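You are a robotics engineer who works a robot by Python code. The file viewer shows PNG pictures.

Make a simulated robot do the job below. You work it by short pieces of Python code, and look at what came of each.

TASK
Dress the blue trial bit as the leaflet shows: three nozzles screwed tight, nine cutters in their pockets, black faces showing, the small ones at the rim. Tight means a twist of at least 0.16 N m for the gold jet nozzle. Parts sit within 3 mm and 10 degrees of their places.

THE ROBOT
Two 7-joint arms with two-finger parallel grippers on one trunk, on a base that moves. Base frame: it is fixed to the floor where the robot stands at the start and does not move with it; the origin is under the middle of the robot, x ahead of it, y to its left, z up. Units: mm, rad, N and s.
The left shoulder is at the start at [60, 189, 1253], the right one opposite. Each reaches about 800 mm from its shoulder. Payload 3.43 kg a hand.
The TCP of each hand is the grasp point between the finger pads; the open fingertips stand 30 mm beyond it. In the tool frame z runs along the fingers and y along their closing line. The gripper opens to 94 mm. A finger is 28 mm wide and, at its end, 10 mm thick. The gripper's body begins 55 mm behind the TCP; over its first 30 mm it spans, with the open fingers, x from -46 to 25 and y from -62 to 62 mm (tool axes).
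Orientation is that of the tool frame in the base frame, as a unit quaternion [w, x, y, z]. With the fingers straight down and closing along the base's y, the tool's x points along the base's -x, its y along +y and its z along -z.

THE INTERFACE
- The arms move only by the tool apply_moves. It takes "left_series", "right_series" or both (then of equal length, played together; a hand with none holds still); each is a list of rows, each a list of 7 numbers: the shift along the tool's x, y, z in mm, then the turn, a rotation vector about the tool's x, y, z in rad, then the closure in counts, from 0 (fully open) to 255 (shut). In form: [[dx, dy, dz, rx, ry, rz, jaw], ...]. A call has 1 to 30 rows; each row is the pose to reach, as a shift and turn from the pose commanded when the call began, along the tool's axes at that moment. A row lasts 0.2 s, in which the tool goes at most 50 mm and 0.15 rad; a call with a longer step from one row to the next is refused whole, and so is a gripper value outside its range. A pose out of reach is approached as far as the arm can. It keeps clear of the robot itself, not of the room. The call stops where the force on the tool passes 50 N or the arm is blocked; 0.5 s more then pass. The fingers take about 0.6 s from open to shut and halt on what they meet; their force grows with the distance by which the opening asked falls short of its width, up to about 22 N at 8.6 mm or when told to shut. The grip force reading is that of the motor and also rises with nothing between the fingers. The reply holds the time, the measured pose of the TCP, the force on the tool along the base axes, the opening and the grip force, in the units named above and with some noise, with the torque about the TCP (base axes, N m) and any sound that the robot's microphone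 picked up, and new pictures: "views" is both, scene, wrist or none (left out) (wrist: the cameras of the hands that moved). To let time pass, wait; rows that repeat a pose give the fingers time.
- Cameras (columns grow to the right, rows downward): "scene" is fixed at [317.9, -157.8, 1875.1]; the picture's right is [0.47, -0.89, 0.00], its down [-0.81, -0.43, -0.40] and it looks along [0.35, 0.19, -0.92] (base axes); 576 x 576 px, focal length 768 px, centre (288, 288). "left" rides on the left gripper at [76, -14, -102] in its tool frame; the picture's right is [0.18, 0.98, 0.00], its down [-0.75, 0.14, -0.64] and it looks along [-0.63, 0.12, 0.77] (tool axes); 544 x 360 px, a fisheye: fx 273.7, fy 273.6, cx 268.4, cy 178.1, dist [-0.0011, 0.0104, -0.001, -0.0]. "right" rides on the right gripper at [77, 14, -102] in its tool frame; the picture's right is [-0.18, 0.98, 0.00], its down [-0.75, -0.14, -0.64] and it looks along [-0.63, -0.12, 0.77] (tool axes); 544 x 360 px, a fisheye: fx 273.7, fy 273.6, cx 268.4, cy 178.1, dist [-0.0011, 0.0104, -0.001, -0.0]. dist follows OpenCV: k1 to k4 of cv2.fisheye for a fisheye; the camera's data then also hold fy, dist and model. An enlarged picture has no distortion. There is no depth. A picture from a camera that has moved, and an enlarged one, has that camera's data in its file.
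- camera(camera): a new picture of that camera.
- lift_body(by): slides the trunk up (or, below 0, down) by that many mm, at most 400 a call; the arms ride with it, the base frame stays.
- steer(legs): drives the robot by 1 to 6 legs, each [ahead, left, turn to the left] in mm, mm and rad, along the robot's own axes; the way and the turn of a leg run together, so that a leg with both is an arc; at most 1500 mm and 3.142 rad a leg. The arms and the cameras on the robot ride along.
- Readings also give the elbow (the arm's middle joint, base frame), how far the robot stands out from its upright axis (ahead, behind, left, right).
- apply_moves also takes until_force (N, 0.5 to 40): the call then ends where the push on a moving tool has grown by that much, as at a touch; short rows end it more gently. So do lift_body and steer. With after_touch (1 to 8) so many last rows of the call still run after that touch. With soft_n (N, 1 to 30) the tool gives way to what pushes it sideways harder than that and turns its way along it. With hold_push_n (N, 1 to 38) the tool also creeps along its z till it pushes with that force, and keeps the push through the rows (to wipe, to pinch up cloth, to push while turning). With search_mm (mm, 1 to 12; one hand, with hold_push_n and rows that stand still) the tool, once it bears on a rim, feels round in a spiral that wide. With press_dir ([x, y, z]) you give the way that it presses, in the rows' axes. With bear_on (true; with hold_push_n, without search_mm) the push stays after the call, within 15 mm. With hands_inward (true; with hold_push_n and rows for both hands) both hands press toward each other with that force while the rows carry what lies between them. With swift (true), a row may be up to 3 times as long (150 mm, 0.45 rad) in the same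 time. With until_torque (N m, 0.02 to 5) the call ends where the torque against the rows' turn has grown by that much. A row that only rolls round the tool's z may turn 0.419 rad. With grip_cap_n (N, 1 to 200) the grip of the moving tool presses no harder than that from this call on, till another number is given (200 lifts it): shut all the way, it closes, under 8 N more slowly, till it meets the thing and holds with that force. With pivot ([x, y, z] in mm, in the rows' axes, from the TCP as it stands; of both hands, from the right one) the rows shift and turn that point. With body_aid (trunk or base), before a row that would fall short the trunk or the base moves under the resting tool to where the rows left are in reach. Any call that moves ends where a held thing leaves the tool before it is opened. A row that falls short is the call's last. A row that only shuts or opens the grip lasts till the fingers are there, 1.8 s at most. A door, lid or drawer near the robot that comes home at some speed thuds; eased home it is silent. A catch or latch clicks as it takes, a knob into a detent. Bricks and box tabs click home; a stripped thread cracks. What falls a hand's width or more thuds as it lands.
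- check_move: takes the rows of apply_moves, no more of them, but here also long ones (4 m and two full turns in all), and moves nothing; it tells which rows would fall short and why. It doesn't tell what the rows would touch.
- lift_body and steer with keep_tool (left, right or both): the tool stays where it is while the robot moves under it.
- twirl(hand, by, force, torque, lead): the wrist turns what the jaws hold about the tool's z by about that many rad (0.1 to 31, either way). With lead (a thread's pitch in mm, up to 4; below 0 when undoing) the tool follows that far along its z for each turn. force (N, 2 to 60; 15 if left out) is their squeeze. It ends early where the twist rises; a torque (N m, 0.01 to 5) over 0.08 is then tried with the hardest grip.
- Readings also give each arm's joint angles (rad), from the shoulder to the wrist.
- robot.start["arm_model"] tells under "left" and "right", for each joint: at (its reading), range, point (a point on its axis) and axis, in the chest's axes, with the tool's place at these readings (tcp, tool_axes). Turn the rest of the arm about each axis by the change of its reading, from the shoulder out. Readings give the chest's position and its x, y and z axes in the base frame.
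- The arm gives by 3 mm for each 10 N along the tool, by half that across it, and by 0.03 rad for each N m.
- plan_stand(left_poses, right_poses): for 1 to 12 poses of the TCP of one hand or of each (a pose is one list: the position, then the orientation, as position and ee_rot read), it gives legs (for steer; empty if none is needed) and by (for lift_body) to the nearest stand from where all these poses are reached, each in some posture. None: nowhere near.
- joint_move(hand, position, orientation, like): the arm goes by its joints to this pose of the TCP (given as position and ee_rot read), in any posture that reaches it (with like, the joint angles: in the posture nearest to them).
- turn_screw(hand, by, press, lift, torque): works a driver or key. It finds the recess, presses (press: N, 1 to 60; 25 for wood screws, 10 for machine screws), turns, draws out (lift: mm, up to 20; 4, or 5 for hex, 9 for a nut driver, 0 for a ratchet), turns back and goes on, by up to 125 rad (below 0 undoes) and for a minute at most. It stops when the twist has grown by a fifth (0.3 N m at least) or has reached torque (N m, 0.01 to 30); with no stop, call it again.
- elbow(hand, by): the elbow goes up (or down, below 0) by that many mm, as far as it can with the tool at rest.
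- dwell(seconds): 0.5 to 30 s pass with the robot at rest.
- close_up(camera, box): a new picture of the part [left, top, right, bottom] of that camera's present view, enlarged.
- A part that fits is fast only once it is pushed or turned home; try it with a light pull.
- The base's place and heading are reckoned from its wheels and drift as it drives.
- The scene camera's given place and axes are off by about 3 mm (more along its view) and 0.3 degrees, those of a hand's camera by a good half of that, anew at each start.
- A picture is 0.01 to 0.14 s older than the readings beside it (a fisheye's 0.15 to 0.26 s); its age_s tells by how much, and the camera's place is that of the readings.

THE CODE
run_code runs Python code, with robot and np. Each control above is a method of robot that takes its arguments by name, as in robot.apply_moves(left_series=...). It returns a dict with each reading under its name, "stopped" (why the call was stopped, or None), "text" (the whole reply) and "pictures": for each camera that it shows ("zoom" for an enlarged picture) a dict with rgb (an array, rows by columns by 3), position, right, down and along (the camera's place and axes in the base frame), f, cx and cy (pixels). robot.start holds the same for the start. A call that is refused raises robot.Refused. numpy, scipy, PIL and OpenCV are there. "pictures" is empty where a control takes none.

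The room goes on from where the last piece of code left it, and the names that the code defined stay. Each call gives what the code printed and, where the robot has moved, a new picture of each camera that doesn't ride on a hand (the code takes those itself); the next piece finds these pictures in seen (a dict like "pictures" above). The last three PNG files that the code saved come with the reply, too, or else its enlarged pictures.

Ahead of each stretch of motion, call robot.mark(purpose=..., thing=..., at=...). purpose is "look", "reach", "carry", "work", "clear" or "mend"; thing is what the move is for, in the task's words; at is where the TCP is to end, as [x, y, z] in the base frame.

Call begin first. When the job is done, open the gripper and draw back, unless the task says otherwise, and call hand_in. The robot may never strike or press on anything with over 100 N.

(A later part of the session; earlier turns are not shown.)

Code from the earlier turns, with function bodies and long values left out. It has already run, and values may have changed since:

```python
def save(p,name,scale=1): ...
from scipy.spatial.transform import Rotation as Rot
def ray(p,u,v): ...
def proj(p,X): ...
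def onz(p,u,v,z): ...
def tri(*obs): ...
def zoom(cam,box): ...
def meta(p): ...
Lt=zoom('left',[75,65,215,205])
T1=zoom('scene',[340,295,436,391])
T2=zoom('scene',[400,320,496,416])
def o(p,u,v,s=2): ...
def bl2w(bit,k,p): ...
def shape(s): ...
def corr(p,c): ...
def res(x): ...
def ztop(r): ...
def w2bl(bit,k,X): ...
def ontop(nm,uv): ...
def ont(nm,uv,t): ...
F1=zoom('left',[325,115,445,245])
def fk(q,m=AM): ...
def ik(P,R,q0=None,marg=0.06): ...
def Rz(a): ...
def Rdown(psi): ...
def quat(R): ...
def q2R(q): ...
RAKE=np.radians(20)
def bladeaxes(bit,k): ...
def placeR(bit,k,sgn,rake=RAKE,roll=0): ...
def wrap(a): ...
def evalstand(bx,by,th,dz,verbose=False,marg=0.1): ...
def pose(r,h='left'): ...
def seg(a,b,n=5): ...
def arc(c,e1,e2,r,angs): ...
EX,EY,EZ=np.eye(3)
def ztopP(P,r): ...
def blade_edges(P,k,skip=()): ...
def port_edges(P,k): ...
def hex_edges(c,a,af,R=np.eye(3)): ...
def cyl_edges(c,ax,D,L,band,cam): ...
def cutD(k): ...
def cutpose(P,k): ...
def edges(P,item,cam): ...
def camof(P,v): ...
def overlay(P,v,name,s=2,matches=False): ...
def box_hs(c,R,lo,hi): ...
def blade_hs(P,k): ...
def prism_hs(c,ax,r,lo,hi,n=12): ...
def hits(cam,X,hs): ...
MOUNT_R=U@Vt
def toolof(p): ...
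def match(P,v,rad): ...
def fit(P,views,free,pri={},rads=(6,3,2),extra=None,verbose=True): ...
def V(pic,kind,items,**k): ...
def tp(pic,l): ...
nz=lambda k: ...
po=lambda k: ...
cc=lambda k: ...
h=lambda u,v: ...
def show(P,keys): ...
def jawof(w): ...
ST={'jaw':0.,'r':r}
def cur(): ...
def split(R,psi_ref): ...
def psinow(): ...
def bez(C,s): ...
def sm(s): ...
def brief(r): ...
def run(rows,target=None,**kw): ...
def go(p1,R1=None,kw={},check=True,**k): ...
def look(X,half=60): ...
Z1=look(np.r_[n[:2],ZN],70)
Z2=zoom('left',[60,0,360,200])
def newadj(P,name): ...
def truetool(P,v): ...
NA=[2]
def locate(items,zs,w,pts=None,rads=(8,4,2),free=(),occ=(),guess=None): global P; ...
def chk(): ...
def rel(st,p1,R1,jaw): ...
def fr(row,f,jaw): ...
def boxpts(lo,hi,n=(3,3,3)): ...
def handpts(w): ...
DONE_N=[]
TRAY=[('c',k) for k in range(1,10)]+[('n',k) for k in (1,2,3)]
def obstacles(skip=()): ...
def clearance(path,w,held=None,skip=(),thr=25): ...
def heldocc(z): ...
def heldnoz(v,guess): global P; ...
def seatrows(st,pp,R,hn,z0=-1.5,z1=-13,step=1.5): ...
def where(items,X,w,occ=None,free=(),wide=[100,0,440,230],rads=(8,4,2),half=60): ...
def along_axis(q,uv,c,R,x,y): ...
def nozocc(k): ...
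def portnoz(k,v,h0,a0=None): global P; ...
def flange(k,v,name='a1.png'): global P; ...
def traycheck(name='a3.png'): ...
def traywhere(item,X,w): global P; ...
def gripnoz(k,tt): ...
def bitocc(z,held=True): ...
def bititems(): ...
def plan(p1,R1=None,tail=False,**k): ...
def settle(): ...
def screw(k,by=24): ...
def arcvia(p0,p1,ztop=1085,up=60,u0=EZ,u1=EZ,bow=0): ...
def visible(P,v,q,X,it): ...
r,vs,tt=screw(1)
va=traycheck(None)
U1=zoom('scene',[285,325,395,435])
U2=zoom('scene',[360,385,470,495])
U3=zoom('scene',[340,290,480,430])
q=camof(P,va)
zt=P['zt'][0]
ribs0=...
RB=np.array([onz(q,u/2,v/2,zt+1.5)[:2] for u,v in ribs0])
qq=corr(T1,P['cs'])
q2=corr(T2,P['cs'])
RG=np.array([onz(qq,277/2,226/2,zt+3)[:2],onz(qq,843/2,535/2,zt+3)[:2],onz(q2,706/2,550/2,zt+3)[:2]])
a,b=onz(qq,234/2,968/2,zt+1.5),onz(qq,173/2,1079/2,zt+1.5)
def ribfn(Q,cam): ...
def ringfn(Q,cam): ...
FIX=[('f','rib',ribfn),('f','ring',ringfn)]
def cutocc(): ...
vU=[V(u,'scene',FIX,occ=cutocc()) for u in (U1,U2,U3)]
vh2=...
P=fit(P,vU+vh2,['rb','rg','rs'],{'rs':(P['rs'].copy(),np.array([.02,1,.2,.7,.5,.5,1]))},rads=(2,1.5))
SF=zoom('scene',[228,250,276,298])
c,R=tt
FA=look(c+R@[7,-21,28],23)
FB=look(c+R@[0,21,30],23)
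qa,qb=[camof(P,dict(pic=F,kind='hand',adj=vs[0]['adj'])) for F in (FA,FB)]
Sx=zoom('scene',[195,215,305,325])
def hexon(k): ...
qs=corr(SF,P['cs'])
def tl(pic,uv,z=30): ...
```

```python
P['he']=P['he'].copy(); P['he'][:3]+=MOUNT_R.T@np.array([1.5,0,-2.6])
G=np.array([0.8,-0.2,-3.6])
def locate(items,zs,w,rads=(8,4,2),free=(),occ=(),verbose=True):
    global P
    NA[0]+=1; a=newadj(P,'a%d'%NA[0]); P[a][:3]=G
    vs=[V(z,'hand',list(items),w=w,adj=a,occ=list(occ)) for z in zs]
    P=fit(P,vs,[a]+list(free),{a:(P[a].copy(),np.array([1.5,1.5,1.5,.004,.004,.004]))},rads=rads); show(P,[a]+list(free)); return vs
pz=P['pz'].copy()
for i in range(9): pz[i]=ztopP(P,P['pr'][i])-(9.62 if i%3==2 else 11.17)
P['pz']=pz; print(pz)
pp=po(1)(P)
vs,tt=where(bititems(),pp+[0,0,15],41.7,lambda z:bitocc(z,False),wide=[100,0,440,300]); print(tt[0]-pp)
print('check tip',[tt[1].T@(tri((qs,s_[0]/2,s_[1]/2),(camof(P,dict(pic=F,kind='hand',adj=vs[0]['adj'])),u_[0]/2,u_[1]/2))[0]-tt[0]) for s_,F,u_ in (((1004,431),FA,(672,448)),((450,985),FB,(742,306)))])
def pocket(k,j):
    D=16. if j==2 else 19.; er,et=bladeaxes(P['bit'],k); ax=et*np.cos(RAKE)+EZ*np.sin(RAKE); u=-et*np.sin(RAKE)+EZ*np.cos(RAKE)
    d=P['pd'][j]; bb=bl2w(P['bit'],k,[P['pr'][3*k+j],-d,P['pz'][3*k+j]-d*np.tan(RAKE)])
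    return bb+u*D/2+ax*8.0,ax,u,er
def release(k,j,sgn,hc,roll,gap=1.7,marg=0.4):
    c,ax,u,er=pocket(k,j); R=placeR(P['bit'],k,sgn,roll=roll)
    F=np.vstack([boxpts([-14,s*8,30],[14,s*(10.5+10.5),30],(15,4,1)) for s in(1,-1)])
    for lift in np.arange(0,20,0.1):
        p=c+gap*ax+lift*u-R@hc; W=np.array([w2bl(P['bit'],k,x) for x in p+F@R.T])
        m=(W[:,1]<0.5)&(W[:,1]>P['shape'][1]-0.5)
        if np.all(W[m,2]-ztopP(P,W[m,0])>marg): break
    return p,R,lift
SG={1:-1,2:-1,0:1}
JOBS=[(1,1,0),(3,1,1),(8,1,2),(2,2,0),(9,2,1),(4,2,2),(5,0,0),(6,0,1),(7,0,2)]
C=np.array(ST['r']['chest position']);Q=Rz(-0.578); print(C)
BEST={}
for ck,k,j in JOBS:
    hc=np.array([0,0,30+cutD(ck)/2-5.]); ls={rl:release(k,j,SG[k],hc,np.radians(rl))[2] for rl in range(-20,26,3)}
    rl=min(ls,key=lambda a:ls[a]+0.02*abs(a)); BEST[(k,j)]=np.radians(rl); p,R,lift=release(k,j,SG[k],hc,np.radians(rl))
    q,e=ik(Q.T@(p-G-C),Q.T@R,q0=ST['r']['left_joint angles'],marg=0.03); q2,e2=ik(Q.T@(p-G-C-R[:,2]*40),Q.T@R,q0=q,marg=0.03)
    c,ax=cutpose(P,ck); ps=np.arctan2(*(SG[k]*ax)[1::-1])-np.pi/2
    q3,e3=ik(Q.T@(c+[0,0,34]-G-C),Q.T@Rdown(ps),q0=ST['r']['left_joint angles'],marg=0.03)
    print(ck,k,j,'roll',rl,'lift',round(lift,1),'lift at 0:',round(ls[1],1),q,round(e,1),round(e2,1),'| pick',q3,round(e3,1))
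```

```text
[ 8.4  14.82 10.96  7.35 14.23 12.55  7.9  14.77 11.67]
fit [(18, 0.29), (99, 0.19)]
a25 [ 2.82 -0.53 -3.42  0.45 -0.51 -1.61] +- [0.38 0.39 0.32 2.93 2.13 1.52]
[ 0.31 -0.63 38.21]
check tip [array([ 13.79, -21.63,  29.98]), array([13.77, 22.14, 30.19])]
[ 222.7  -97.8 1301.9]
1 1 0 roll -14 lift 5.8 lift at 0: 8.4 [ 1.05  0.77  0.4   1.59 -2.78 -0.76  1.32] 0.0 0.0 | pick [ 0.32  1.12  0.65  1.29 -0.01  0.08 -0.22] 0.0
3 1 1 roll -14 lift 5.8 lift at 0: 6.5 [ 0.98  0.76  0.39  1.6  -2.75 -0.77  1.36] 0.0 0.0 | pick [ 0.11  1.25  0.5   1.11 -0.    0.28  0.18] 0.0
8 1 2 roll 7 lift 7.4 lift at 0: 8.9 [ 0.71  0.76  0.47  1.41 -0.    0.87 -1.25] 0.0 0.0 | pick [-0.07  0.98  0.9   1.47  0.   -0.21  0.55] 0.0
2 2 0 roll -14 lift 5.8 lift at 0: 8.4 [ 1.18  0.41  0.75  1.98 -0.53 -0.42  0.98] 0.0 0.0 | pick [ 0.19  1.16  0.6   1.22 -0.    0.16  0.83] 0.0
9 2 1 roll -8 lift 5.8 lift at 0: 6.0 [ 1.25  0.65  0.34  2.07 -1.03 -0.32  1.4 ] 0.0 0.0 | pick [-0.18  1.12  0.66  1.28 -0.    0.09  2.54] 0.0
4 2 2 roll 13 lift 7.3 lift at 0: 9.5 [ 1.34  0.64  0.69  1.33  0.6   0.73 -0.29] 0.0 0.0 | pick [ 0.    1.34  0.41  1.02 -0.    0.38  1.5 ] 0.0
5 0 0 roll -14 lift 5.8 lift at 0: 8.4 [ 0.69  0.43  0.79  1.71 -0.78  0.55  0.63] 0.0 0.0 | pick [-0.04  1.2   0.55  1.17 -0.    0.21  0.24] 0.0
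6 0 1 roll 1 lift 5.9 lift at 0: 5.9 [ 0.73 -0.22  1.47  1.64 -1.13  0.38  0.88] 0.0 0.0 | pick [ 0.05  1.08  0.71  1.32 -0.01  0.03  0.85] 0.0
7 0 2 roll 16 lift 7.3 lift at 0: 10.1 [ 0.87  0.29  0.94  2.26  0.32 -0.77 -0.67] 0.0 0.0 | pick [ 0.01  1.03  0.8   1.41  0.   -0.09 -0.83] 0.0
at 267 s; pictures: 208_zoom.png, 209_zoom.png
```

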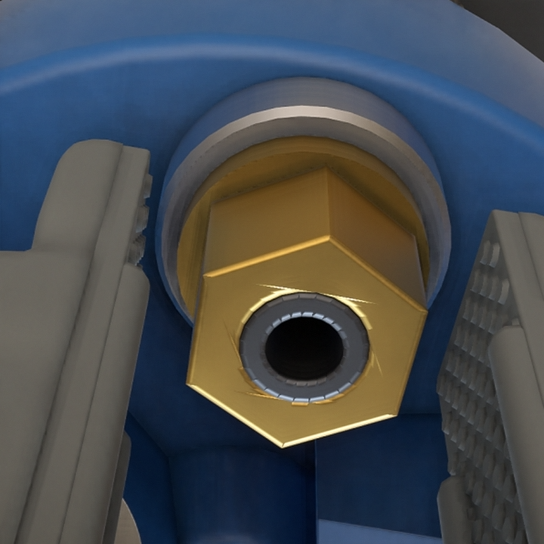

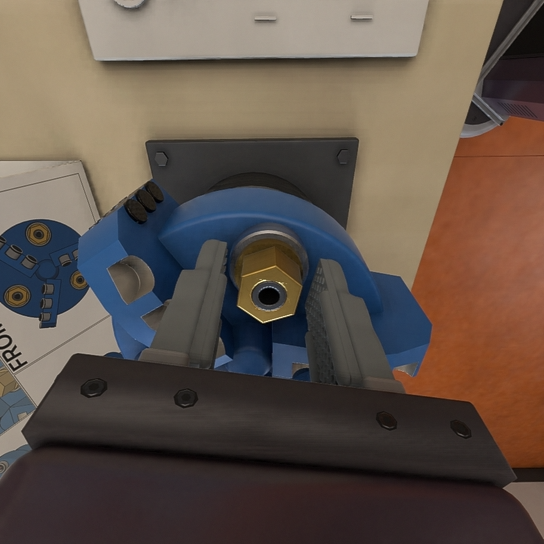

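```python
GRIP=5.0; WOPEN=30.
def pickpose(ck,sgn):
    c,ax=cutpose(P,ck); y=sgn*ax; R=np.array([np.cross(y,-EZ),y,-EZ]).T
    return c+[0,0,cutD(ck)/2-GRIP+30],R
def psiref(p): return np.arctan2(p[1]-25,p[0]-374)
def trypaths(p1,R1,st,w,held=None,skip=(),u0=EZ,u1=EZ,ztop=1065,minc=1.5,opts=None,**k):
    for bow,rot in opts or [(b,ro) for b in (20,60,100) for ro in((0.12,0.9),(0.1,0.6),(0.4,0.92))]:
        rows,path=plan(p1,R1,via=arcvia(st[0],p1,ztop=ztop,up=50,u0=u0,u1=u1,bow=bow),start=st,tail=True,rot=rot,psi_ref=psiref(p1),**k)
        t=robot.check_move(left_series=rows)['text']
        if t.startswith('every'):
            cl=clearance(path,w,held,skip)
            if min(v[0] for v in cl.values())>minc: print('bow',bow,rot); return rows,path
        else: print(bow,rot,t[:150])
    raise RuntimeError('no path')
def traywhere(ck,w):
    global P
    X=cutpose(P,ck)[0]; Za=look(X,45); Zb=zoom('left',[80,0,440,240])
    others=[i for i in TRAY if i!=('c',ck)]
    vs=locate(others+FIX,[Zb,Za],w,rads=(5,3,2),occ=cutocc()); v=V(Za,'hand',[('c',ck)],w=w,adj=vs[0]['adj'],sig=1.0)
    key='c%d'%ck; old=P[key].copy(); P=fit(P,[v],[key],rads=(14,6,3)); print('moved by',P[key][:2]-old[:2],np.degrees(P[key][2]-old[2]).round(1))
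    return vs+[v],truetool(P,vs[0])
def rerr(t,p,R): print('true-target',t[0]-p,Rot.from_matrix(t[1]@R.T).as_rotvec()*1000)
ck,k,j=JOBS[0]
tgt,Rg=pickpose(ck,SG[k]); hov=tgt+[0,0,17]
rows,path=trypaths(hov,Rg,tt,41.7,jaw=jawof(WOPEN),jw=(0.3,0.7),minc=1)
robot.mark(purpose='reach',thing='large cutter',at=tgt.round().tolist())
r=run(rows,path[-1])
vs,tt=traywhere(ck,WOPEN); rerr(tt,hov,Rg)
overlay(P,vs[0],'a1.png',1.5);overlay(P,vs[2],'a2.png',1.5)
```

```text
clear (rows 21): {'blade0': (17.2, 0.0), 'blade1': (8.6, 0.0), 'body': (21.3, 0.0), 'noz1': (2.7, 0.5), 'c1': (12.8, 18.0), 'c2': (12.6, 20.0)}
bow 20 (0.12, 0.9)
t 271.5 stop None pos [712.1, -64.1, 851.1] F [0.2, -0.1, -1.0] T [-0.02, 0.02, 0.01] w 30.5 gf 0.0 q [0.321, 1.047, 0.686, 1.316, 0.035, 0.094, -0.26] chest [222.3, -98.8, 1302.9]
    {"left joints allow a turn about the tool's z of": [2.793, -5.934]}
    err [ 0.29 -1.49  2.51] rot mrad [-4.1   1.35  3.31] read-cam [ 0.04 -0.58  0.3 ]
fit [(204, 0.25), (6, 0.24)]
a26 [ 1.26  0.1  -3.28  1.03  0.67 -3.07] +- [0.42 0.31 0.21 1.69 2.19 0.94]
fit [(36, 0.23)]
moved by [-0.12  0.  ] -0.0
true-target [ 1.41 -1.52 -0.84] [-3.06  2.02  0.24]
at 272 s; pictures: scene, a1.png, a2.png
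```

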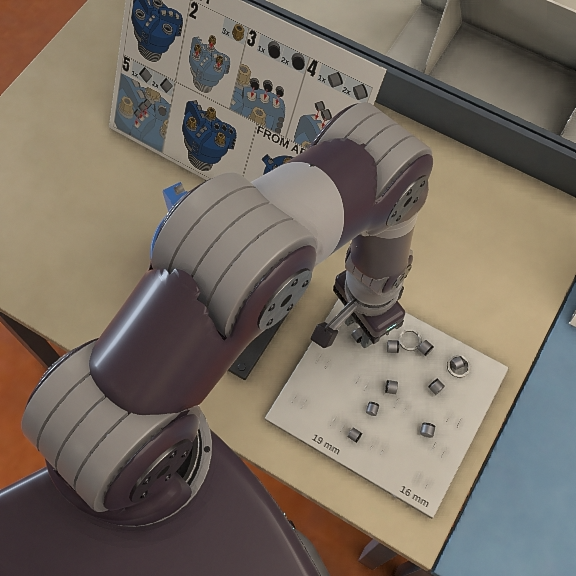

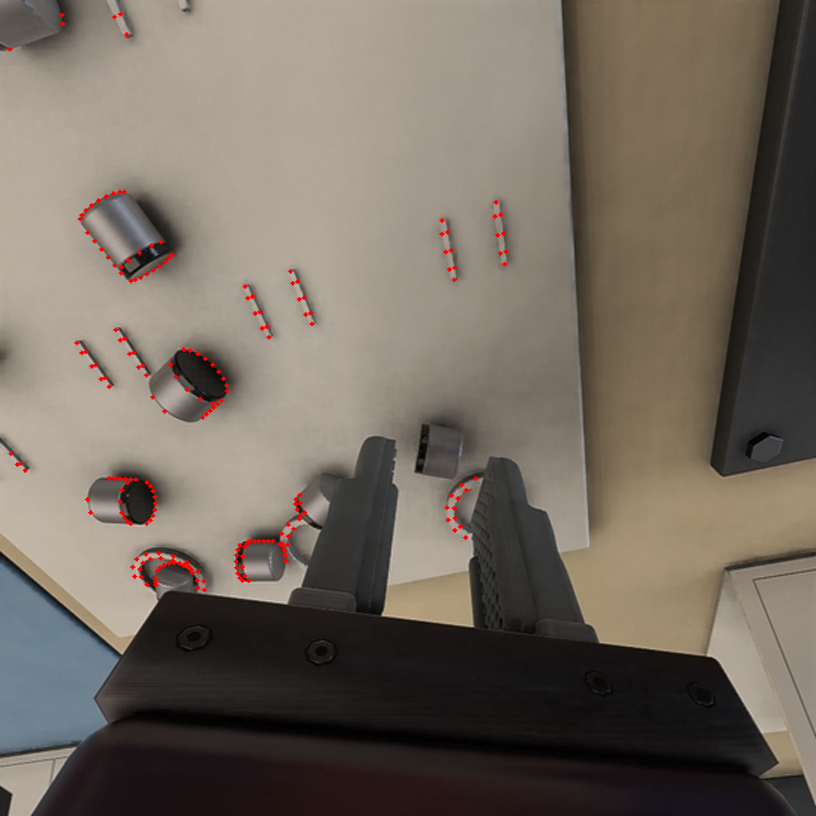

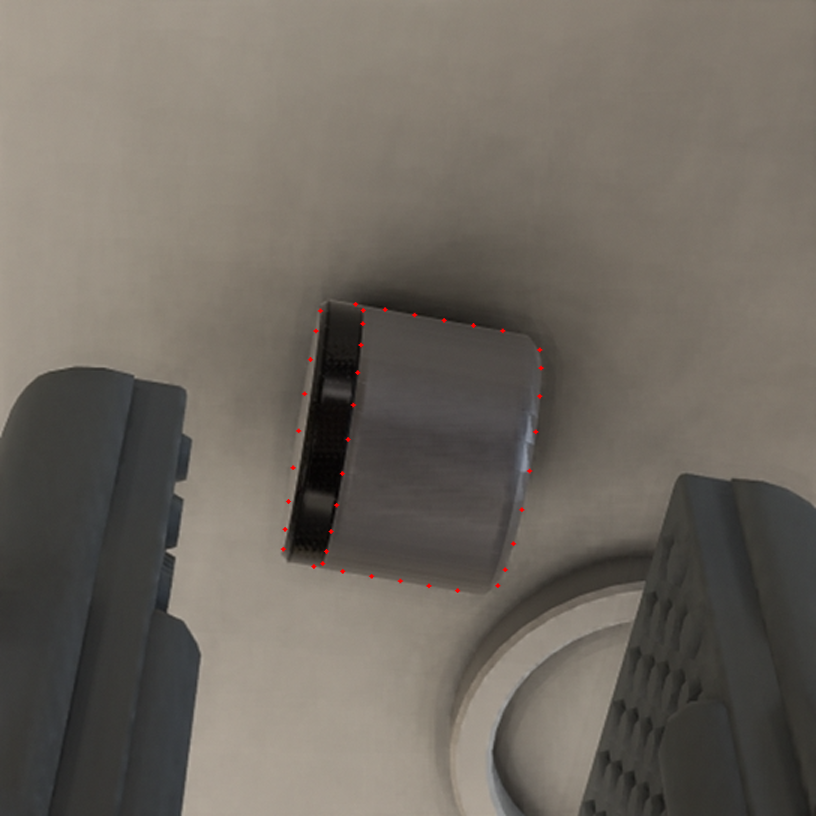

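```python
def cutocc(): return [prism_hs(*cutpose(P,k),cutD(k)/2*0.955,-7.5,7.5) for t,k in TRAY if t=='c']
def heldcut(ck,sgn,pic,guess,sd=(2,.5,.3,.02,.02),rads=(8,4,2)):
    global P
    c,R=toolof(pic); P['hc']=np.r_[guess,0,0][:5].astype(float)
    def fn(Q,cam):
        h=Q['hc']; ax=np.array([h[3],1,h[4]]); ax=sgn*ax/np.linalg.norm(ax)
        X,T=cyl_edges(c+R@h[:3],R@ax,cutD(ck),Q['cl'][0],Q['cl'][1],cam); return X[:23],T[:23]
    v=V(pic,'hand',[('f',0,fn)],w=18,noblade=True,sig=1.0)
    P=fit(P,[v],['hc'],{'hc':(P['hc'].copy(),np.array(sd))},rads=rads); print('in hand',P['hc'][:3],'axis tilt deg',np.degrees(P['hc'][3:])); return v
def gripcut(ck,sgn,tt,extra=0.3):
    global P
    tgt,Rg=pickpose(ck,sgn); tgt=tgt-[0,0,extra]; row=rel(tt,tgt,Rg,255); lat=lambda f,j:[row[0],row[1],row[2]*f]+row[3:6]+[j]
    r=run([fr(row,0.35,jawof(WOPEN)),lat(0.8,jawof(WOPEN-1)),lat(1,jawof(WOPEN-4)),lat(1,jawof(21)),row],(tgt,Rg))
    TRAY.remove(('c',ck)); X=cutpose(P,ck)[0]
    Za=look(X,40); Zb=zoom('left',[80,0,440,240])
    vs=locate(TRAY+FIX,[Zb],16,rads=(5,3,2),occ=cutocc()+[prism_hs(X,cutpose(P,ck)[1],10.5,-10,10)]); t2=truetool(P,vs[0]); rerr(t2,tgt,Rg)
    g0=t2[1].T@(X-t2[0]); print('expected',g0)
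    v=heldcut(ck,sgn,Za,[g0[0],0,g0[2]]); print('overlap',30+cutD(ck)/2-P['hc'][2]); overlay(P,v,'a1.png',1.5); return r,t2
r,tt=gripcut(ck,SG[k],tt); hc=P['hc'].copy()
```

```text
t 273.3 stop None pos [709.6, -61.8, 832.5] F [-0.3, -0.5, -0.2] T [-0.01, -0.02, 0.04] w 15.1 gf 21.9 q [0.319, 1.101, 0.689, 1.272, -0.077, 0.075, -0.147] chest [222.4, -98.7, 1302.9]
    {'left_mean force': [-0.22, -0.05, -0.19], 'right_mean force': [0.26, 0.17, 0.1], "left joints allow a turn about the tool's z of": [5.585, -3.142]}
    err [-3.13  0.34  3.63] rot mrad [ 4.91 -7.07  3.98] read-cam [ 1.08 -0.11 -2.11]
fit [(230, 0.24)]
a27 [ 2.59  0.19 -4.15  0.88  0.87 -0.73] +- [0.38 0.32 0.26 2.15 2.2  1.09]
true-target [-0.65  0.56 -0.61] [ 5.79 -6.2   3.24]
expected [-0.74 -0.46 33.59]
fit [(17, 0.07)]
in hand [-1.27  0.34 33.44] axis tilt deg [-0.29  0.34]
overlap 6.063366110900638
at 273 s; pictures: scene, a1.png
```

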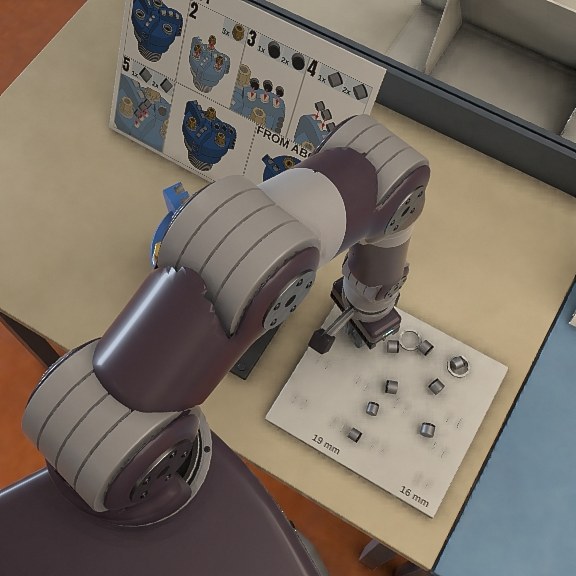

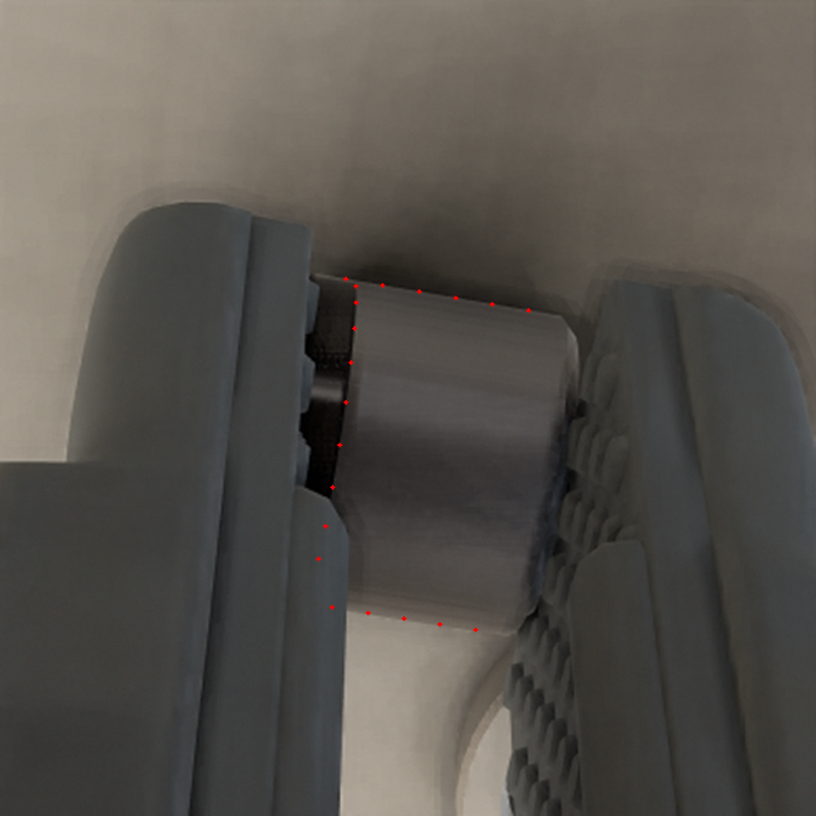

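```python
PLACED=[]
def cutpts(ck,hc):
    a=np.arange(12)*np.pi/6; r_=cutD(ck)/2
    return np.array([[hc[0]+r_*np.cos(x),y,hc[2]+r_*np.sin(x)] for x in a for y in(-8,8)])
_obs0=obstacles
def obstacles(skip=()):
    O=_obs0(skip)
    for k,j in PLACED: c,ax,u,er=pocket(k,j); O['cut%d%d'%(k,j)]=prism_hs(c,ax,8 if j==2 else 9.5,-8,8)
    return O
def bititems(): return [('b',k,tuple(PLACED)) for k in range(3)]+[('p',k) for k in range(3)]
def cbitocc(ck,hc,extra=()):
    def f(z):
        H=bitocc(z,False)
        for k,j in list(PLACED)+list(extra): c,ax,u,er=pocket(k,j); H.append(prism_hs(c,ax,8.6 if j==2 else 10.1,-9,9))
        if hc is not None:
            c,R=toolof(z); H.append(prism_hs(c+G+R@hc[:3],R[:,1],cutD(ck)/2+2.5,-10,10))
        return H
    return f
def carry(ck,k,j,tt,hc,up=14,**kw):
    p,R,lift=release(k,j,SG[k],hc[:3],BEST[(k,j)]); u=pocket(k,j)[2]; hov=p+u*up; print('lift',lift)
    rows,path=trypaths(hov,R,tt,16,held=cutpts(ck,hc),u1=u,**kw)
    robot.mark(purpose='carry',thing='small cutter' if j==2 else 'large cutter',at=p.round().tolist())
    r=run(rows,path[-1]); return r,hov,R
def overpocket(ck,k,j,hc,w=16,names=('a1.png','a2.png')):
    c=pocket(k,j)[0]; t0=cur()
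    Za=look(0.5*(c+t0[0]+t0[1]@hc[:3]),50); Zb=zoom('left',[100,0,440,280])
    vs=locate(bititems(),[Za,Zb],w,occ=cbitocc(ck,hc)(Za),rads=(10,5,2)); tt=truetool(P,vs[0])
    v=heldcut(ck,SG[k],Za,[hc[0],hc[1],hc[2]]); h=P['hc'].copy()
    c,ax,u,er=pocket(k,j); d=tt[0]+tt[1]@h[:3]-c; print('cutter off seat: radial %.2f along %.2f up %.2f'%(d@er,d@ax,d@u))
    if names[0]: overlay(P,vs[0],names[0],1.5)
    if names[1]: overlay(P,vs[1],names[1],1)
    return vs,tt,h
r,hov,Rp=carry(ck,k,j,tt,hc)
vs,tt,h=overpocket(ck,k,j,hc); rerr(tt,hov,Rp)
```

```text
lift 6.9
clear (rows 16): {'blade1': (5.8, 13.0), 'blade2': (23.3, 13.0), 'tray': (8.0, 0.0), 'noz2': (16.6, 12.0), 'noz1': (21.2, 13.0), 'c2': (19.9, 0.0)}
bow 20 (0.12, 0.9)
t 276.9 stop None pos [702.3, 139.5, 1034.3] F [-0.5, -0.7, -0.4] T [-0.02, -0.01, 0.0] w 15.1 gf 22.5 q [1.058, 0.614, 0.667, 1.377, 0.33, 0.864, -1.789] chest [221.4, -97.4, 1303.5]
    {"left joints allow a turn about the tool's z of": [1.222, -4.712]}
    err [-1.44  3.45  2.84] rot mrad [-7.79  3.46 -1.98] read-cam [ 1.38 -1.41  0.57]
fit [(30, 0.34), (215, 0.25)]
a28 [ 1.89 -0.3  -2.07  0.93 -2.33 -0.19] +- [0.22 0.2  0.23 1.57 1.25 0.71]
fit [(17, 0.25)]
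in hand [-1.13  0.36 33.32] axis tilt deg [-0.04  0.03]
cutter off seat: radial -2.58 along 0.19 up 22.42
true-target [0.62 3.21 0.75] [-6.86  1.12 -2.18]
at 277 s; pictures: scene, a1.png, a2.png
```

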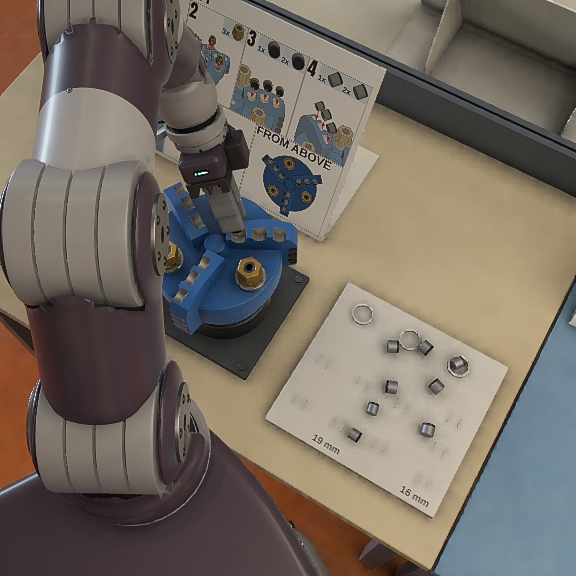

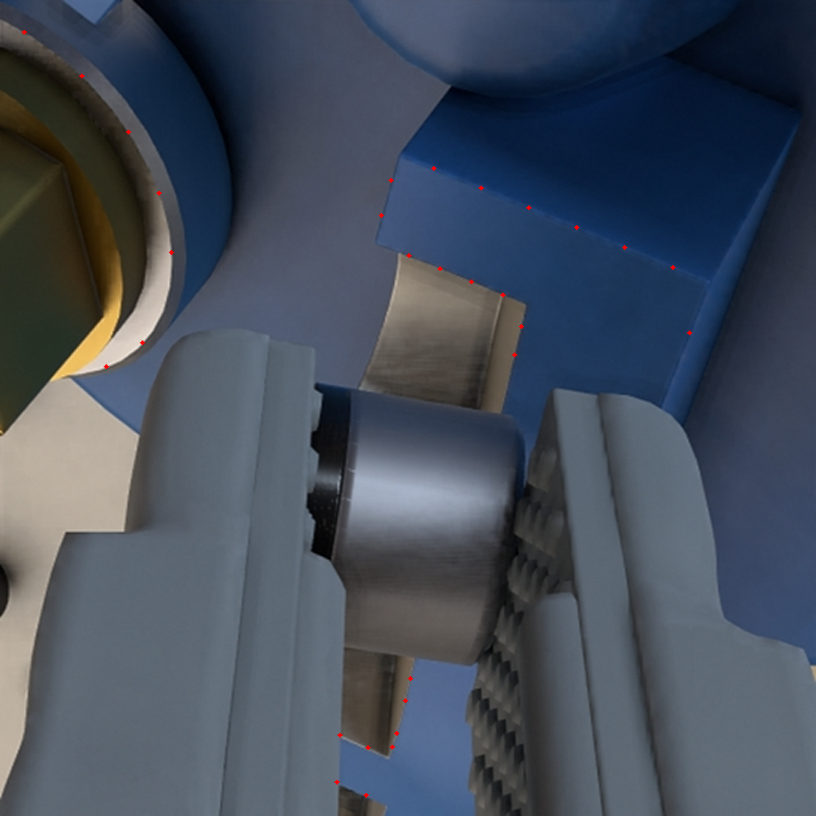

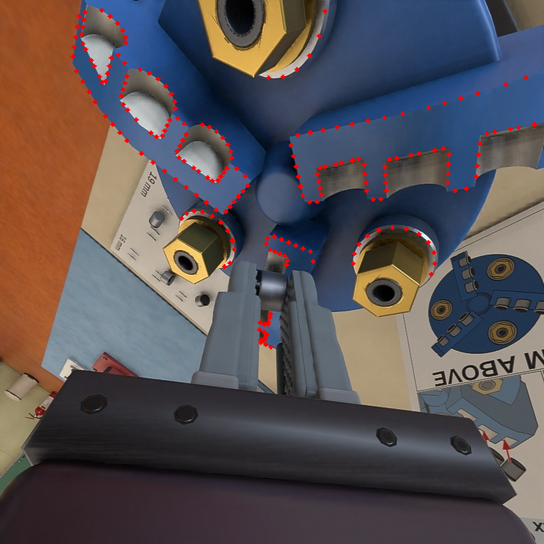

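```python
def lower(ck,k,j,tt,h,extra=0.0,force=4,gap=1.7):
    p,R,lift=release(k,j,SG[k],h[:3],BEST[(k,j)],gap=gap); c,ax,u,er=pocket(k,j); h0=(tt[0]-p)@u
    hs=[x for x in (h0-3.5,(h0-3.5+6)/2) if x>6.5]+[x for x in(6,4,2.4,1.1,0.3) if x<h0-0.5]+[0]
    rows=[rel(tt,p+u*(x-extra*(x<3)),R,255) for x in hs]
    print('lift',round(lift,1)); return run(rows,(p,R),until_force=force),p,R
r,p,Rp=lower(ck,k,j,tt,h)
vs,tt,h=overpocket(ck,k,j,h); rerr(tt,p,Rp)
```

```text
lift 7.0
t 278.8 stop None pos [696.6, 133.3, 1019.7] F [0.3, -0.7, -0.3] T [-0.01, 0.04, 0.03] w 15.1 gf 21.9 q [1.051, 0.63, 0.689, 1.381, 0.342, 0.819, -1.794] chest [221.3, -97.5, 1303.5]
    {"left joints allow a turn about the tool's z of": [1.222, -4.712]}
    err [-2.42 -0.77  2.92] rot mrad [-0.15  4.04  4.19] read-cam [ 0.84 -1.02 -0.98]
fit [(22, 0.29), (210, 0.25)]
a29 [ 2.09  1.95 -2.82 -0.39 -2.28 -0.52] +- [0.21 0.19 0.2  1.62 1.26 0.77]
fit [(17, 0.19)]
in hand [-1.1   0.31 33.34] axis tilt deg [-0.06  0.06]
cutter off seat: radial -1.09 along 1.52 up 7.30
true-target [-0.2   1.14  0.22] [-0.55  1.76  3.67]
at 279 s; pictures: scene, a1.png, a2.png
```

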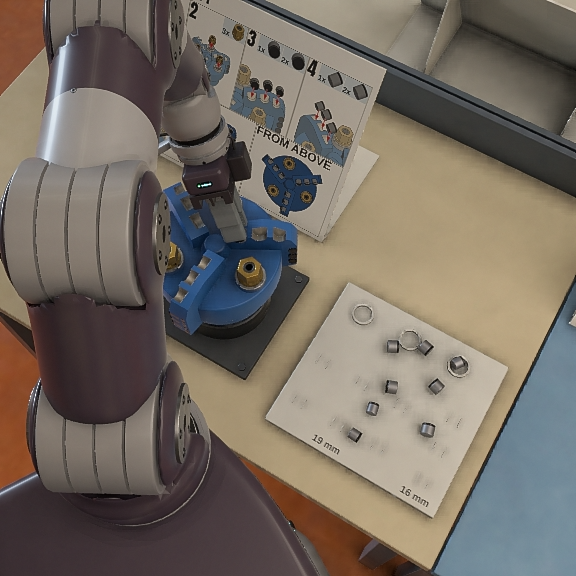

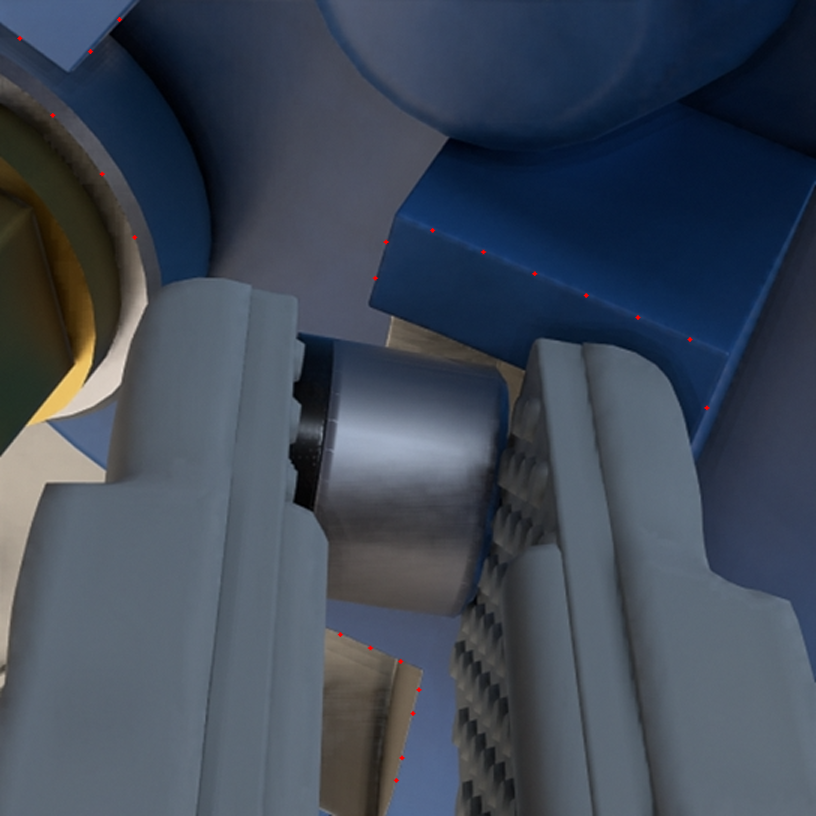

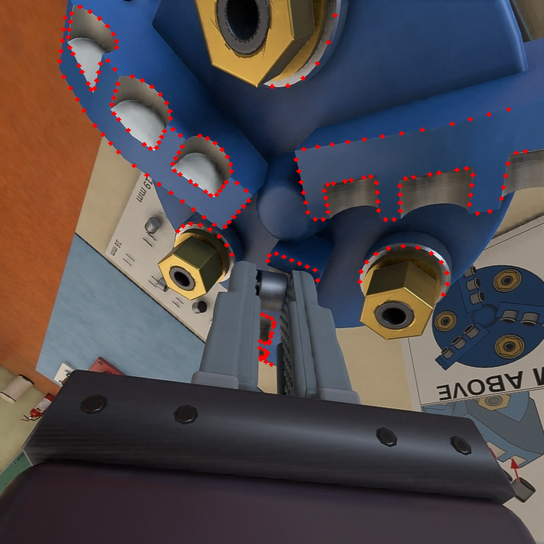

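```python
c,ax,u,er=pocket(k,j)
rows=[rel(tt,p-u*x,Rp,255) for x in (0.3,1.0,1.7,2.4,3.0)]
r=run(rows,until_force=2.5)
vs,tt,h=overpocket(ck,k,j,h,names=('a1.png',None)); rerr(tt,p,Rp)
```

```text
t 280.0 stop stopped in row 3 (left hand): the force on the tool changed by as much as was asked; the commanded pose now lies on the row's line, as far along as the tool got pos [696.4, 134.9, 1018.8] F [-1.0, 0.5, 0.7] T [-0.02, 0.02, 0.0] w 15.1 gf 21.5 q [1.049, 0.63, 0.689, 1.381, 0.344, 0.817, -1.792] chest [221.0, -97.5, 1303.5]
    {"left joints allow a turn about the tool's z of": [1.222, -4.712], 'stopped in row 3 (left hand)': "the force on the tool changed by as much as was asked; the commanded pose now lies on the row's line, as far along as the tool got"}
fit [(21, 0.29), (207, 0.27)]
a30 [ 3.11  1.5  -3.88 -0.64  1.6  -2.12] +- [0.22 0.18 0.2  1.58 1.32 0.78]
fit [(17, 0.14)]
in hand [-1.05  0.34 33.3 ] axis tilt deg [0.12 0.04]
cutter off seat: radial -0.30 along 1.50 up 6.70
true-target [ 0.03  0.28 -0.38] [-0.49  2.82  3.56]
at 280 s; pictures: scene, a1.png
```

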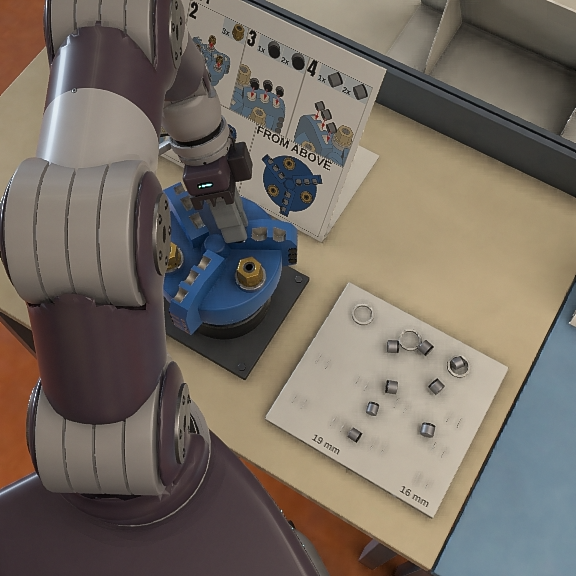

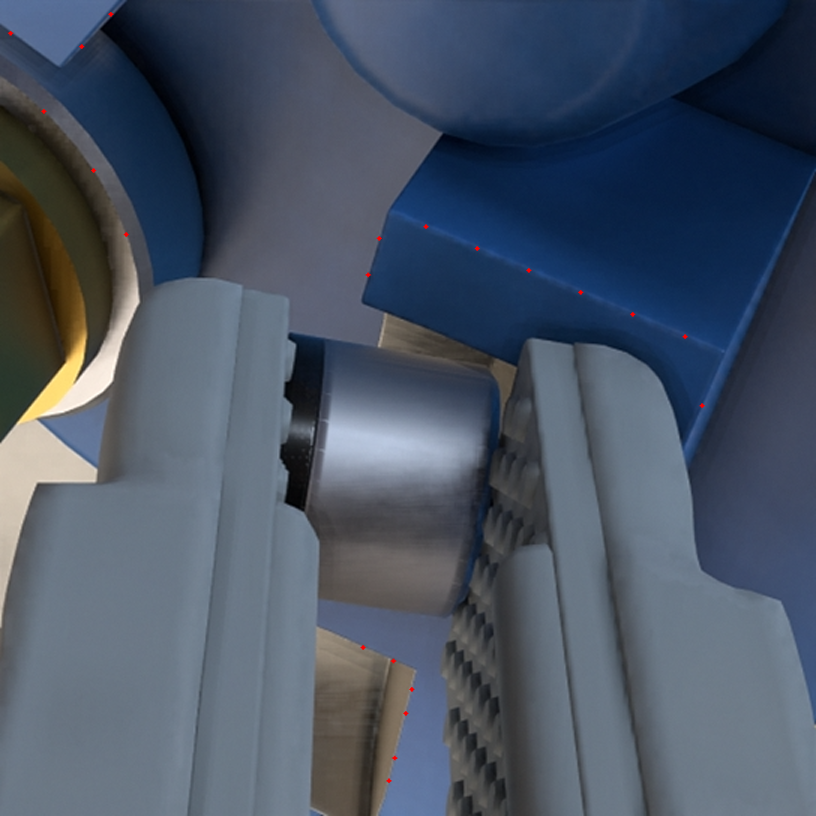

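```python
def seated(ck,k,j,v,name='a1.png',extra_views=()):
    global P
    c,ax,u,er=pocket(k,j); D=cutD(ck); best=None
    def fn(Q,cam):
        s=Q['sc']; a=ax+s[3]*er+s[4]*u; a=a/np.linalg.norm(a)
        return cyl_edges(c+s[0]*er+s[1]*ax+s[2]*u,a,D,Q['cl'][0],Q['cl'][1],cam)
    for a0 in (0.3,2,4):
        P['sc']=np.array([0,a0,0,0,0.]); vv=V(v['pic'],'hand',[('f',0,fn)],w=v['w'],adj=v['adj'],sig=1.0)
        Q=fit(P,[vv],['sc'],{'sc':(P['sc'].copy(),np.array([.6,4,.6,.1,.1]))},rads=(8,4,2),verbose=False)
        q=camof(Q,vv); it,idx,uu,nn=vv['m'][0]
        if len(idx)==0: continue
        e=np.abs(((proj(q,fn(Q,q['position'])[0][idx])-uu)*nn).sum(1)); sc=np.sum(np.exp(-(e/0.8)**2))
        if best is None or sc>best[0]: best=(sc,Q['sc'].copy(),vv)
    P['sc']=best[1]; print('seat error radial/along/up',best[1][:3],'tilt deg',np.degrees(best[1][3:]),'score',round(best[0],1))
    if name: overlay(P,best[2],name,1.5)
    return best
def letgo(ck,k,j,tt,rise=0.6):
    c,ax,u,er=pocket(k,j); row=rel(tt,tt[0]+u*rise,tt[1],jawof(20.5))
    robot.mark(purpose='clear',thing='small cutter' if j==2 else 'large cutter',at=(tt[0]+u*10).round().tolist())
    r=run([row,row,rel(tt,tt[0]+u*(rise+0.6),tt[1],jawof(22)),rel(tt,tt[0]+u*4,tt[1],jawof(26)),rel(tt,tt[0]+u*7.3,tt[1],jawof(WOPEN)),rel(tt,tt[0]+u*8,tt[1],jawof(WOPEN))])
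    PLACED.append((k,j))
    Za=look(c,45); Zb=zoom('left',[100,0,440,280])
    vs=locate(bititems(),[Za,Zb],r['left_width'],occ=cbitocc(ck,None)(Za),rads=(10,5,2)); t2=truetool(P,vs[0])
    seated(ck,k,j,vs[0]); return r,vs,t2
r,vs,tt=letgo(ck,k,j,tt)
Sz=zoom('scene',[215,200,305,290]); save(Sz,'a2.png',1.5)
```

```text
t 281.6 stop None pos [699.5, 134.2, 1027.4] F [0.4, 0.0, 0.5] T [0.02, -0.01, 0.01] w 30.2 gf 0.0 q [1.047, 0.609, 0.686, 1.391, 0.34, 0.826, -1.789] chest [221.2, -97.4, 1303.5]
    {"left joints allow a turn about the tool's z of": [1.222, -4.712]}
fit [(21, 0.5), (233, 0.25)]
a31 [ 1.28  1.22 -3.95  0.91 -2.8  -0.09] +- [0.23 0.21 0.23 1.77 1.33 0.77]
seat error radial/along/up [0.06 0.19 0.26] tilt deg [-0.43  0.39] score 27.7
at 282 s; pictures: scene, a1.png, a2.png
```

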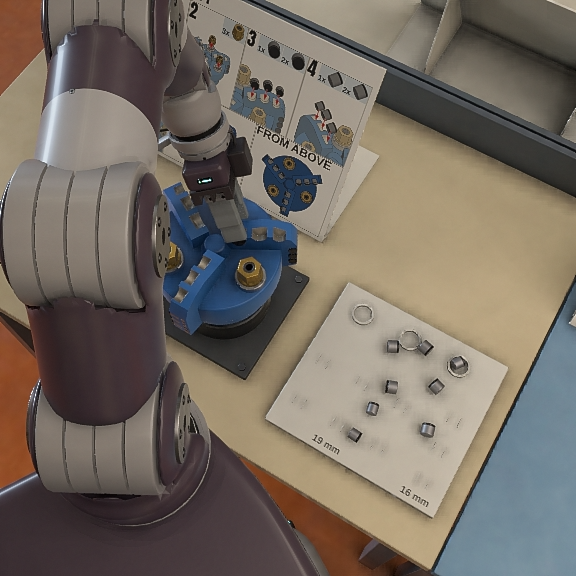

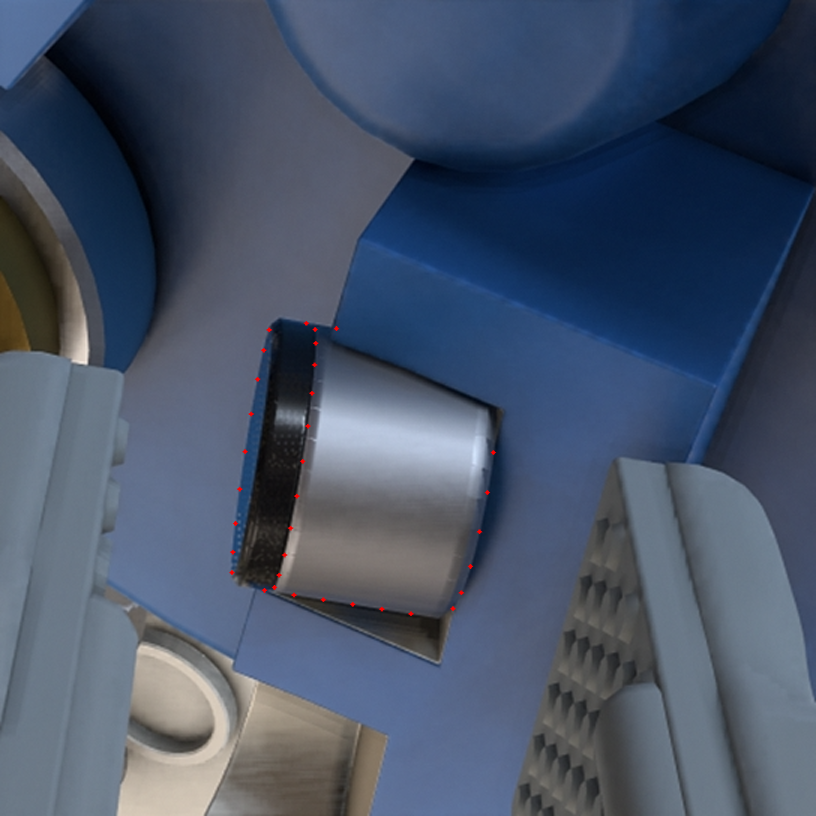

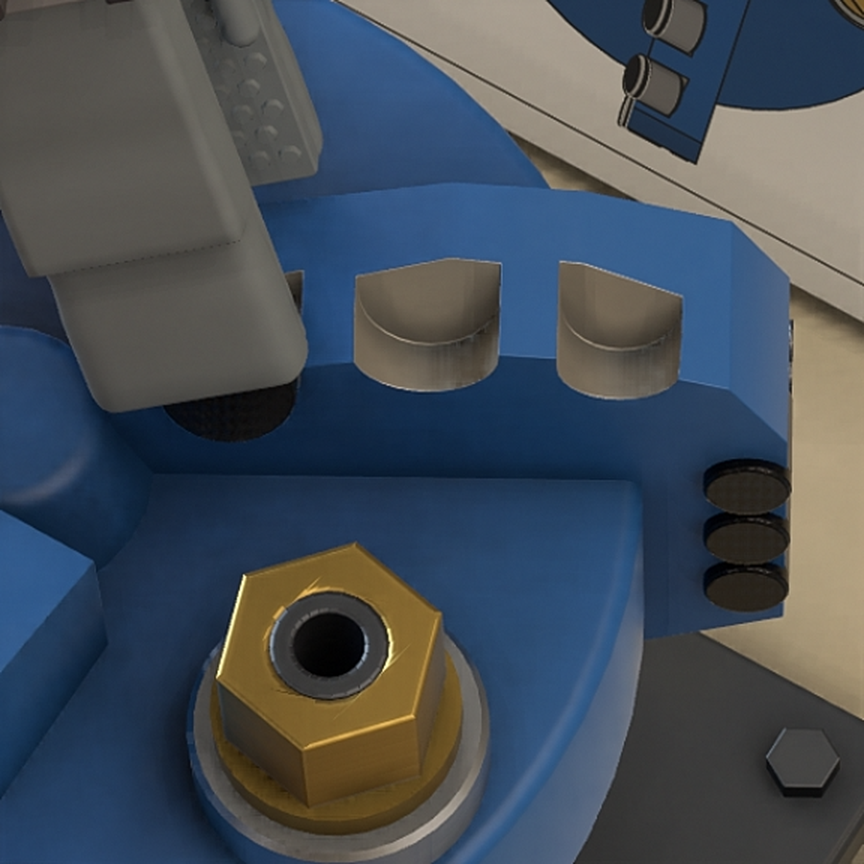

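```python
BEST[(1,1)]=np.radians(-8); BEST[(2,1)]=np.radians(-4)
def reach(i,tt,u0):
    ck,k,j=JOBS[i]; traycheck(None)
    tgt,Rg=pickpose(ck,SG[k]); hov=tgt+[0,0,17]
    rows,path=trypaths(hov,Rg,tt,WOPEN,u0=u0,jaw=jawof(WOPEN),ztop=1055)
    robot.mark(purpose='reach',thing='small cutter' if j==2 else 'large cutter',at=tgt.round().tolist())
    r=run(rows,path[-1]); assert np.linalg.norm(np.array(r['left_position'])-hov)<12
    vs,t2=traywhere(ck,WOPEN); rerr(t2,hov,Rg); overlay(P,vs[0],'a1.png',1);overlay(P,vs[2],'a2.png',1); return r,vs,t2
u0=pocket(k,j)[2]; ck,k,j=JOBS[1]
r,vs,tt=reach(1,tt,u0)
```

```text
tray match {'c2': 0.78, 'c3': 0.8, 'c4': 0.76, 'c5': 0.95, 'c6': 0.73, 'c7': 0.83, 'c8': 0.83, 'c9': 0.93}
clear (rows 17): {'blade1': (12.9, 0.0), 'noz2': (12.8, 0.0), 'noz1': (20.7, 0.0), 'c2': (12.6, 14.0), 'c3': (12.0, 14.0), 'c4': (19.7, 14.0), 'c5': (18.6, 14.0), 'cut10': (13.8, 0.0)}
bow 20 (0.12, 0.9)
t 285.7 stop None pos [738.7, -159.9, 852.7] F [0.0, -0.5, 0.5] T [0.03, -0.01, -0.02] w 30.2 gf 0.1 q [0.108, 1.164, 0.569, 1.11, 0.012, 0.305, 0.169] chest [221.7, -99.0, 1302.7]
    {"left joints allow a turn about the tool's z of": [3.142, -2.793]}
    err [-3.26 -1.92  4.64] rot mrad [-0.03  8.77  0.  ] read-cam [ 1.19 -0.3  -0.23]
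fit [(297, 0.22), (9, 0.48)]
a32 [ 1.97 -1.64 -4.94  0.56 -0.34 -2.8 ] +- [0.33 0.27 0.11 1.55 1.96 0.54]
fit [(38, 0.24)]
moved by [-0.14 -0.03] 0.2
true-target [-1.27 -3.71 -0.28] [ 0.55  8.43 -2.79]
at 286 s; pictures: scene, a1.png, a2.png
```

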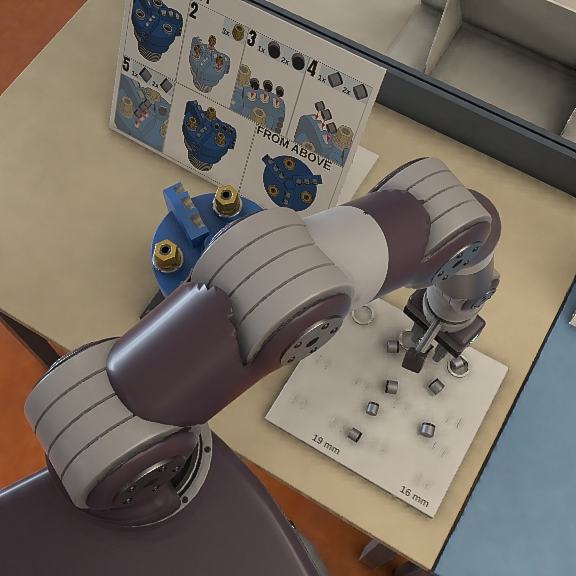

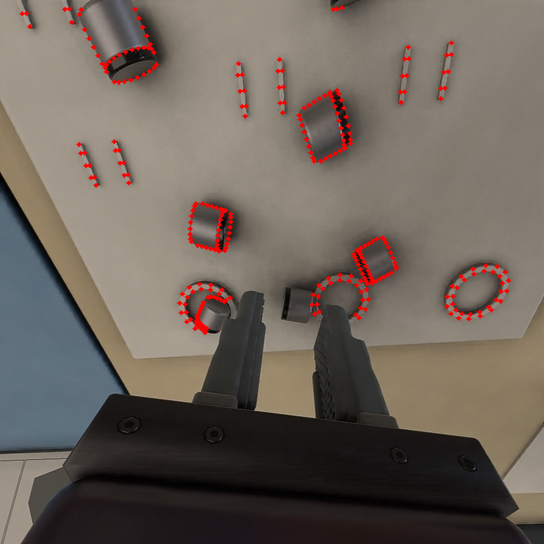

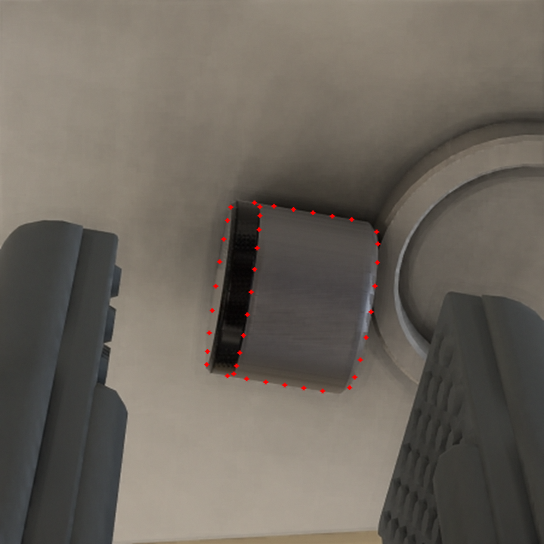

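```python
def gripcarry(i,tt,extra=0.0,**kw):
    ck,k,j=JOBS[i]
    r,t2=gripcut(ck,SG[k],tt,extra); hc=P['hc'].copy(); ov=30+cutD(ck)/2-hc[2]
    globals().update(tt=t2,hc=hc)
    assert 13.5<r['left_width']<16.6 and 3.5<ov<8 and abs(hc[0])<4 and np.abs(hc[3:]).max()<0.06
    r,hov,Rp=carry(ck,k,j,t2,hc,**kw); assert np.linalg.norm(np.array(r['left_position'])-hov)<12 and r['left_width']>13
    vs,t3,h=overpocket(ck,k,j,hc); rerr(t3,hov,Rp); return r,vs,t3,h
r,vs,tt,h=gripcarry(1,tt)
```

```text
t 287.5 stop None pos [739.8, -157.5, 836.8] F [-0.9, -0.3, 2.0] T [0.0, 0.03, 0.03] w 15.0 gf 22.0 q [0.113, 1.216, 0.564, 1.073, -0.009, 0.283, 0.192] chest [221.5, -99.0, 1302.7]
    {'left_mean force': [-0.24, -0.06, 1.06], 'right_mean force': [-0.02, 0.17, -0.07], "left joints allow a turn about the tool's z of": [3.142, -2.793]}
    err [-1.5   0.98  5.84] rot mrad [ 0.13 -5.54  4.28] read-cam [ 0.67 -0.76 -0.33]
fit [(301, 0.24)]
a33 [ 1.5  -0.73 -5.08  0.69  0.78 -1.17] +- [0.28 0.21 0.12 1.35 1.88 0.57]
true-target [-0.08  0.22  0.7 ] [ 0.82 -4.76  3.11]
expected [ 0.01 -0.27 35.2 ]
fit [(18, 0.26)]
in hand [-0.06  0.2  35.03] axis tilt deg [0.49 1.58]
overlap 4.469194989651633
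lift 5.6000000000000005
clear (rows 17): {'blade1': (4.6, 14.0), 'tray': (8.5, 0.0), 'noz1': (24.6, 14.0), 'c2': (17.6, 0.5), 'c4': (19.9, 0.0), 'cut10': (18.0, 14.0)}
bow 20 (0.12, 0.9)
t 291.9 stop None pos [719.0, 112.9, 1041.1] F [0.3, 0.0, -0.6] T [0.02, -0.04, -0.01] w 15.0 gf 21.9 q [0.927, 0.627, 0.602, 1.401, 0.244, 0.857, -1.607] chest [221.8, -97.6, 1302.8]
    {"left joints allow a turn about the tool's z of": [1.396, -4.538]}
    err [0.38 4.25 3.65] rot mrad [-2.31  2.67 -1.48] read-cam [ 1.13 -1.11 -1.44]
fit [(23, 0.25), (154, 0.24)]
a34 [ 2.39 -0.46 -3.7  -1.05 -1.81 -1.35] +- [0.26 0.3  0.24 2.04 1.64 0.64]
fit [(18, 0.31)]
in hand [ 0.04  0.27 34.95] axis tilt deg [0.75 1.15]
cutter off seat: radial -2.00 along -2.17 up 21.19
true-target [2.81 3.66 0.09] [-3.36  0.86 -2.83]
at 292 s; pictures: scene, a1.png, a2.png
```

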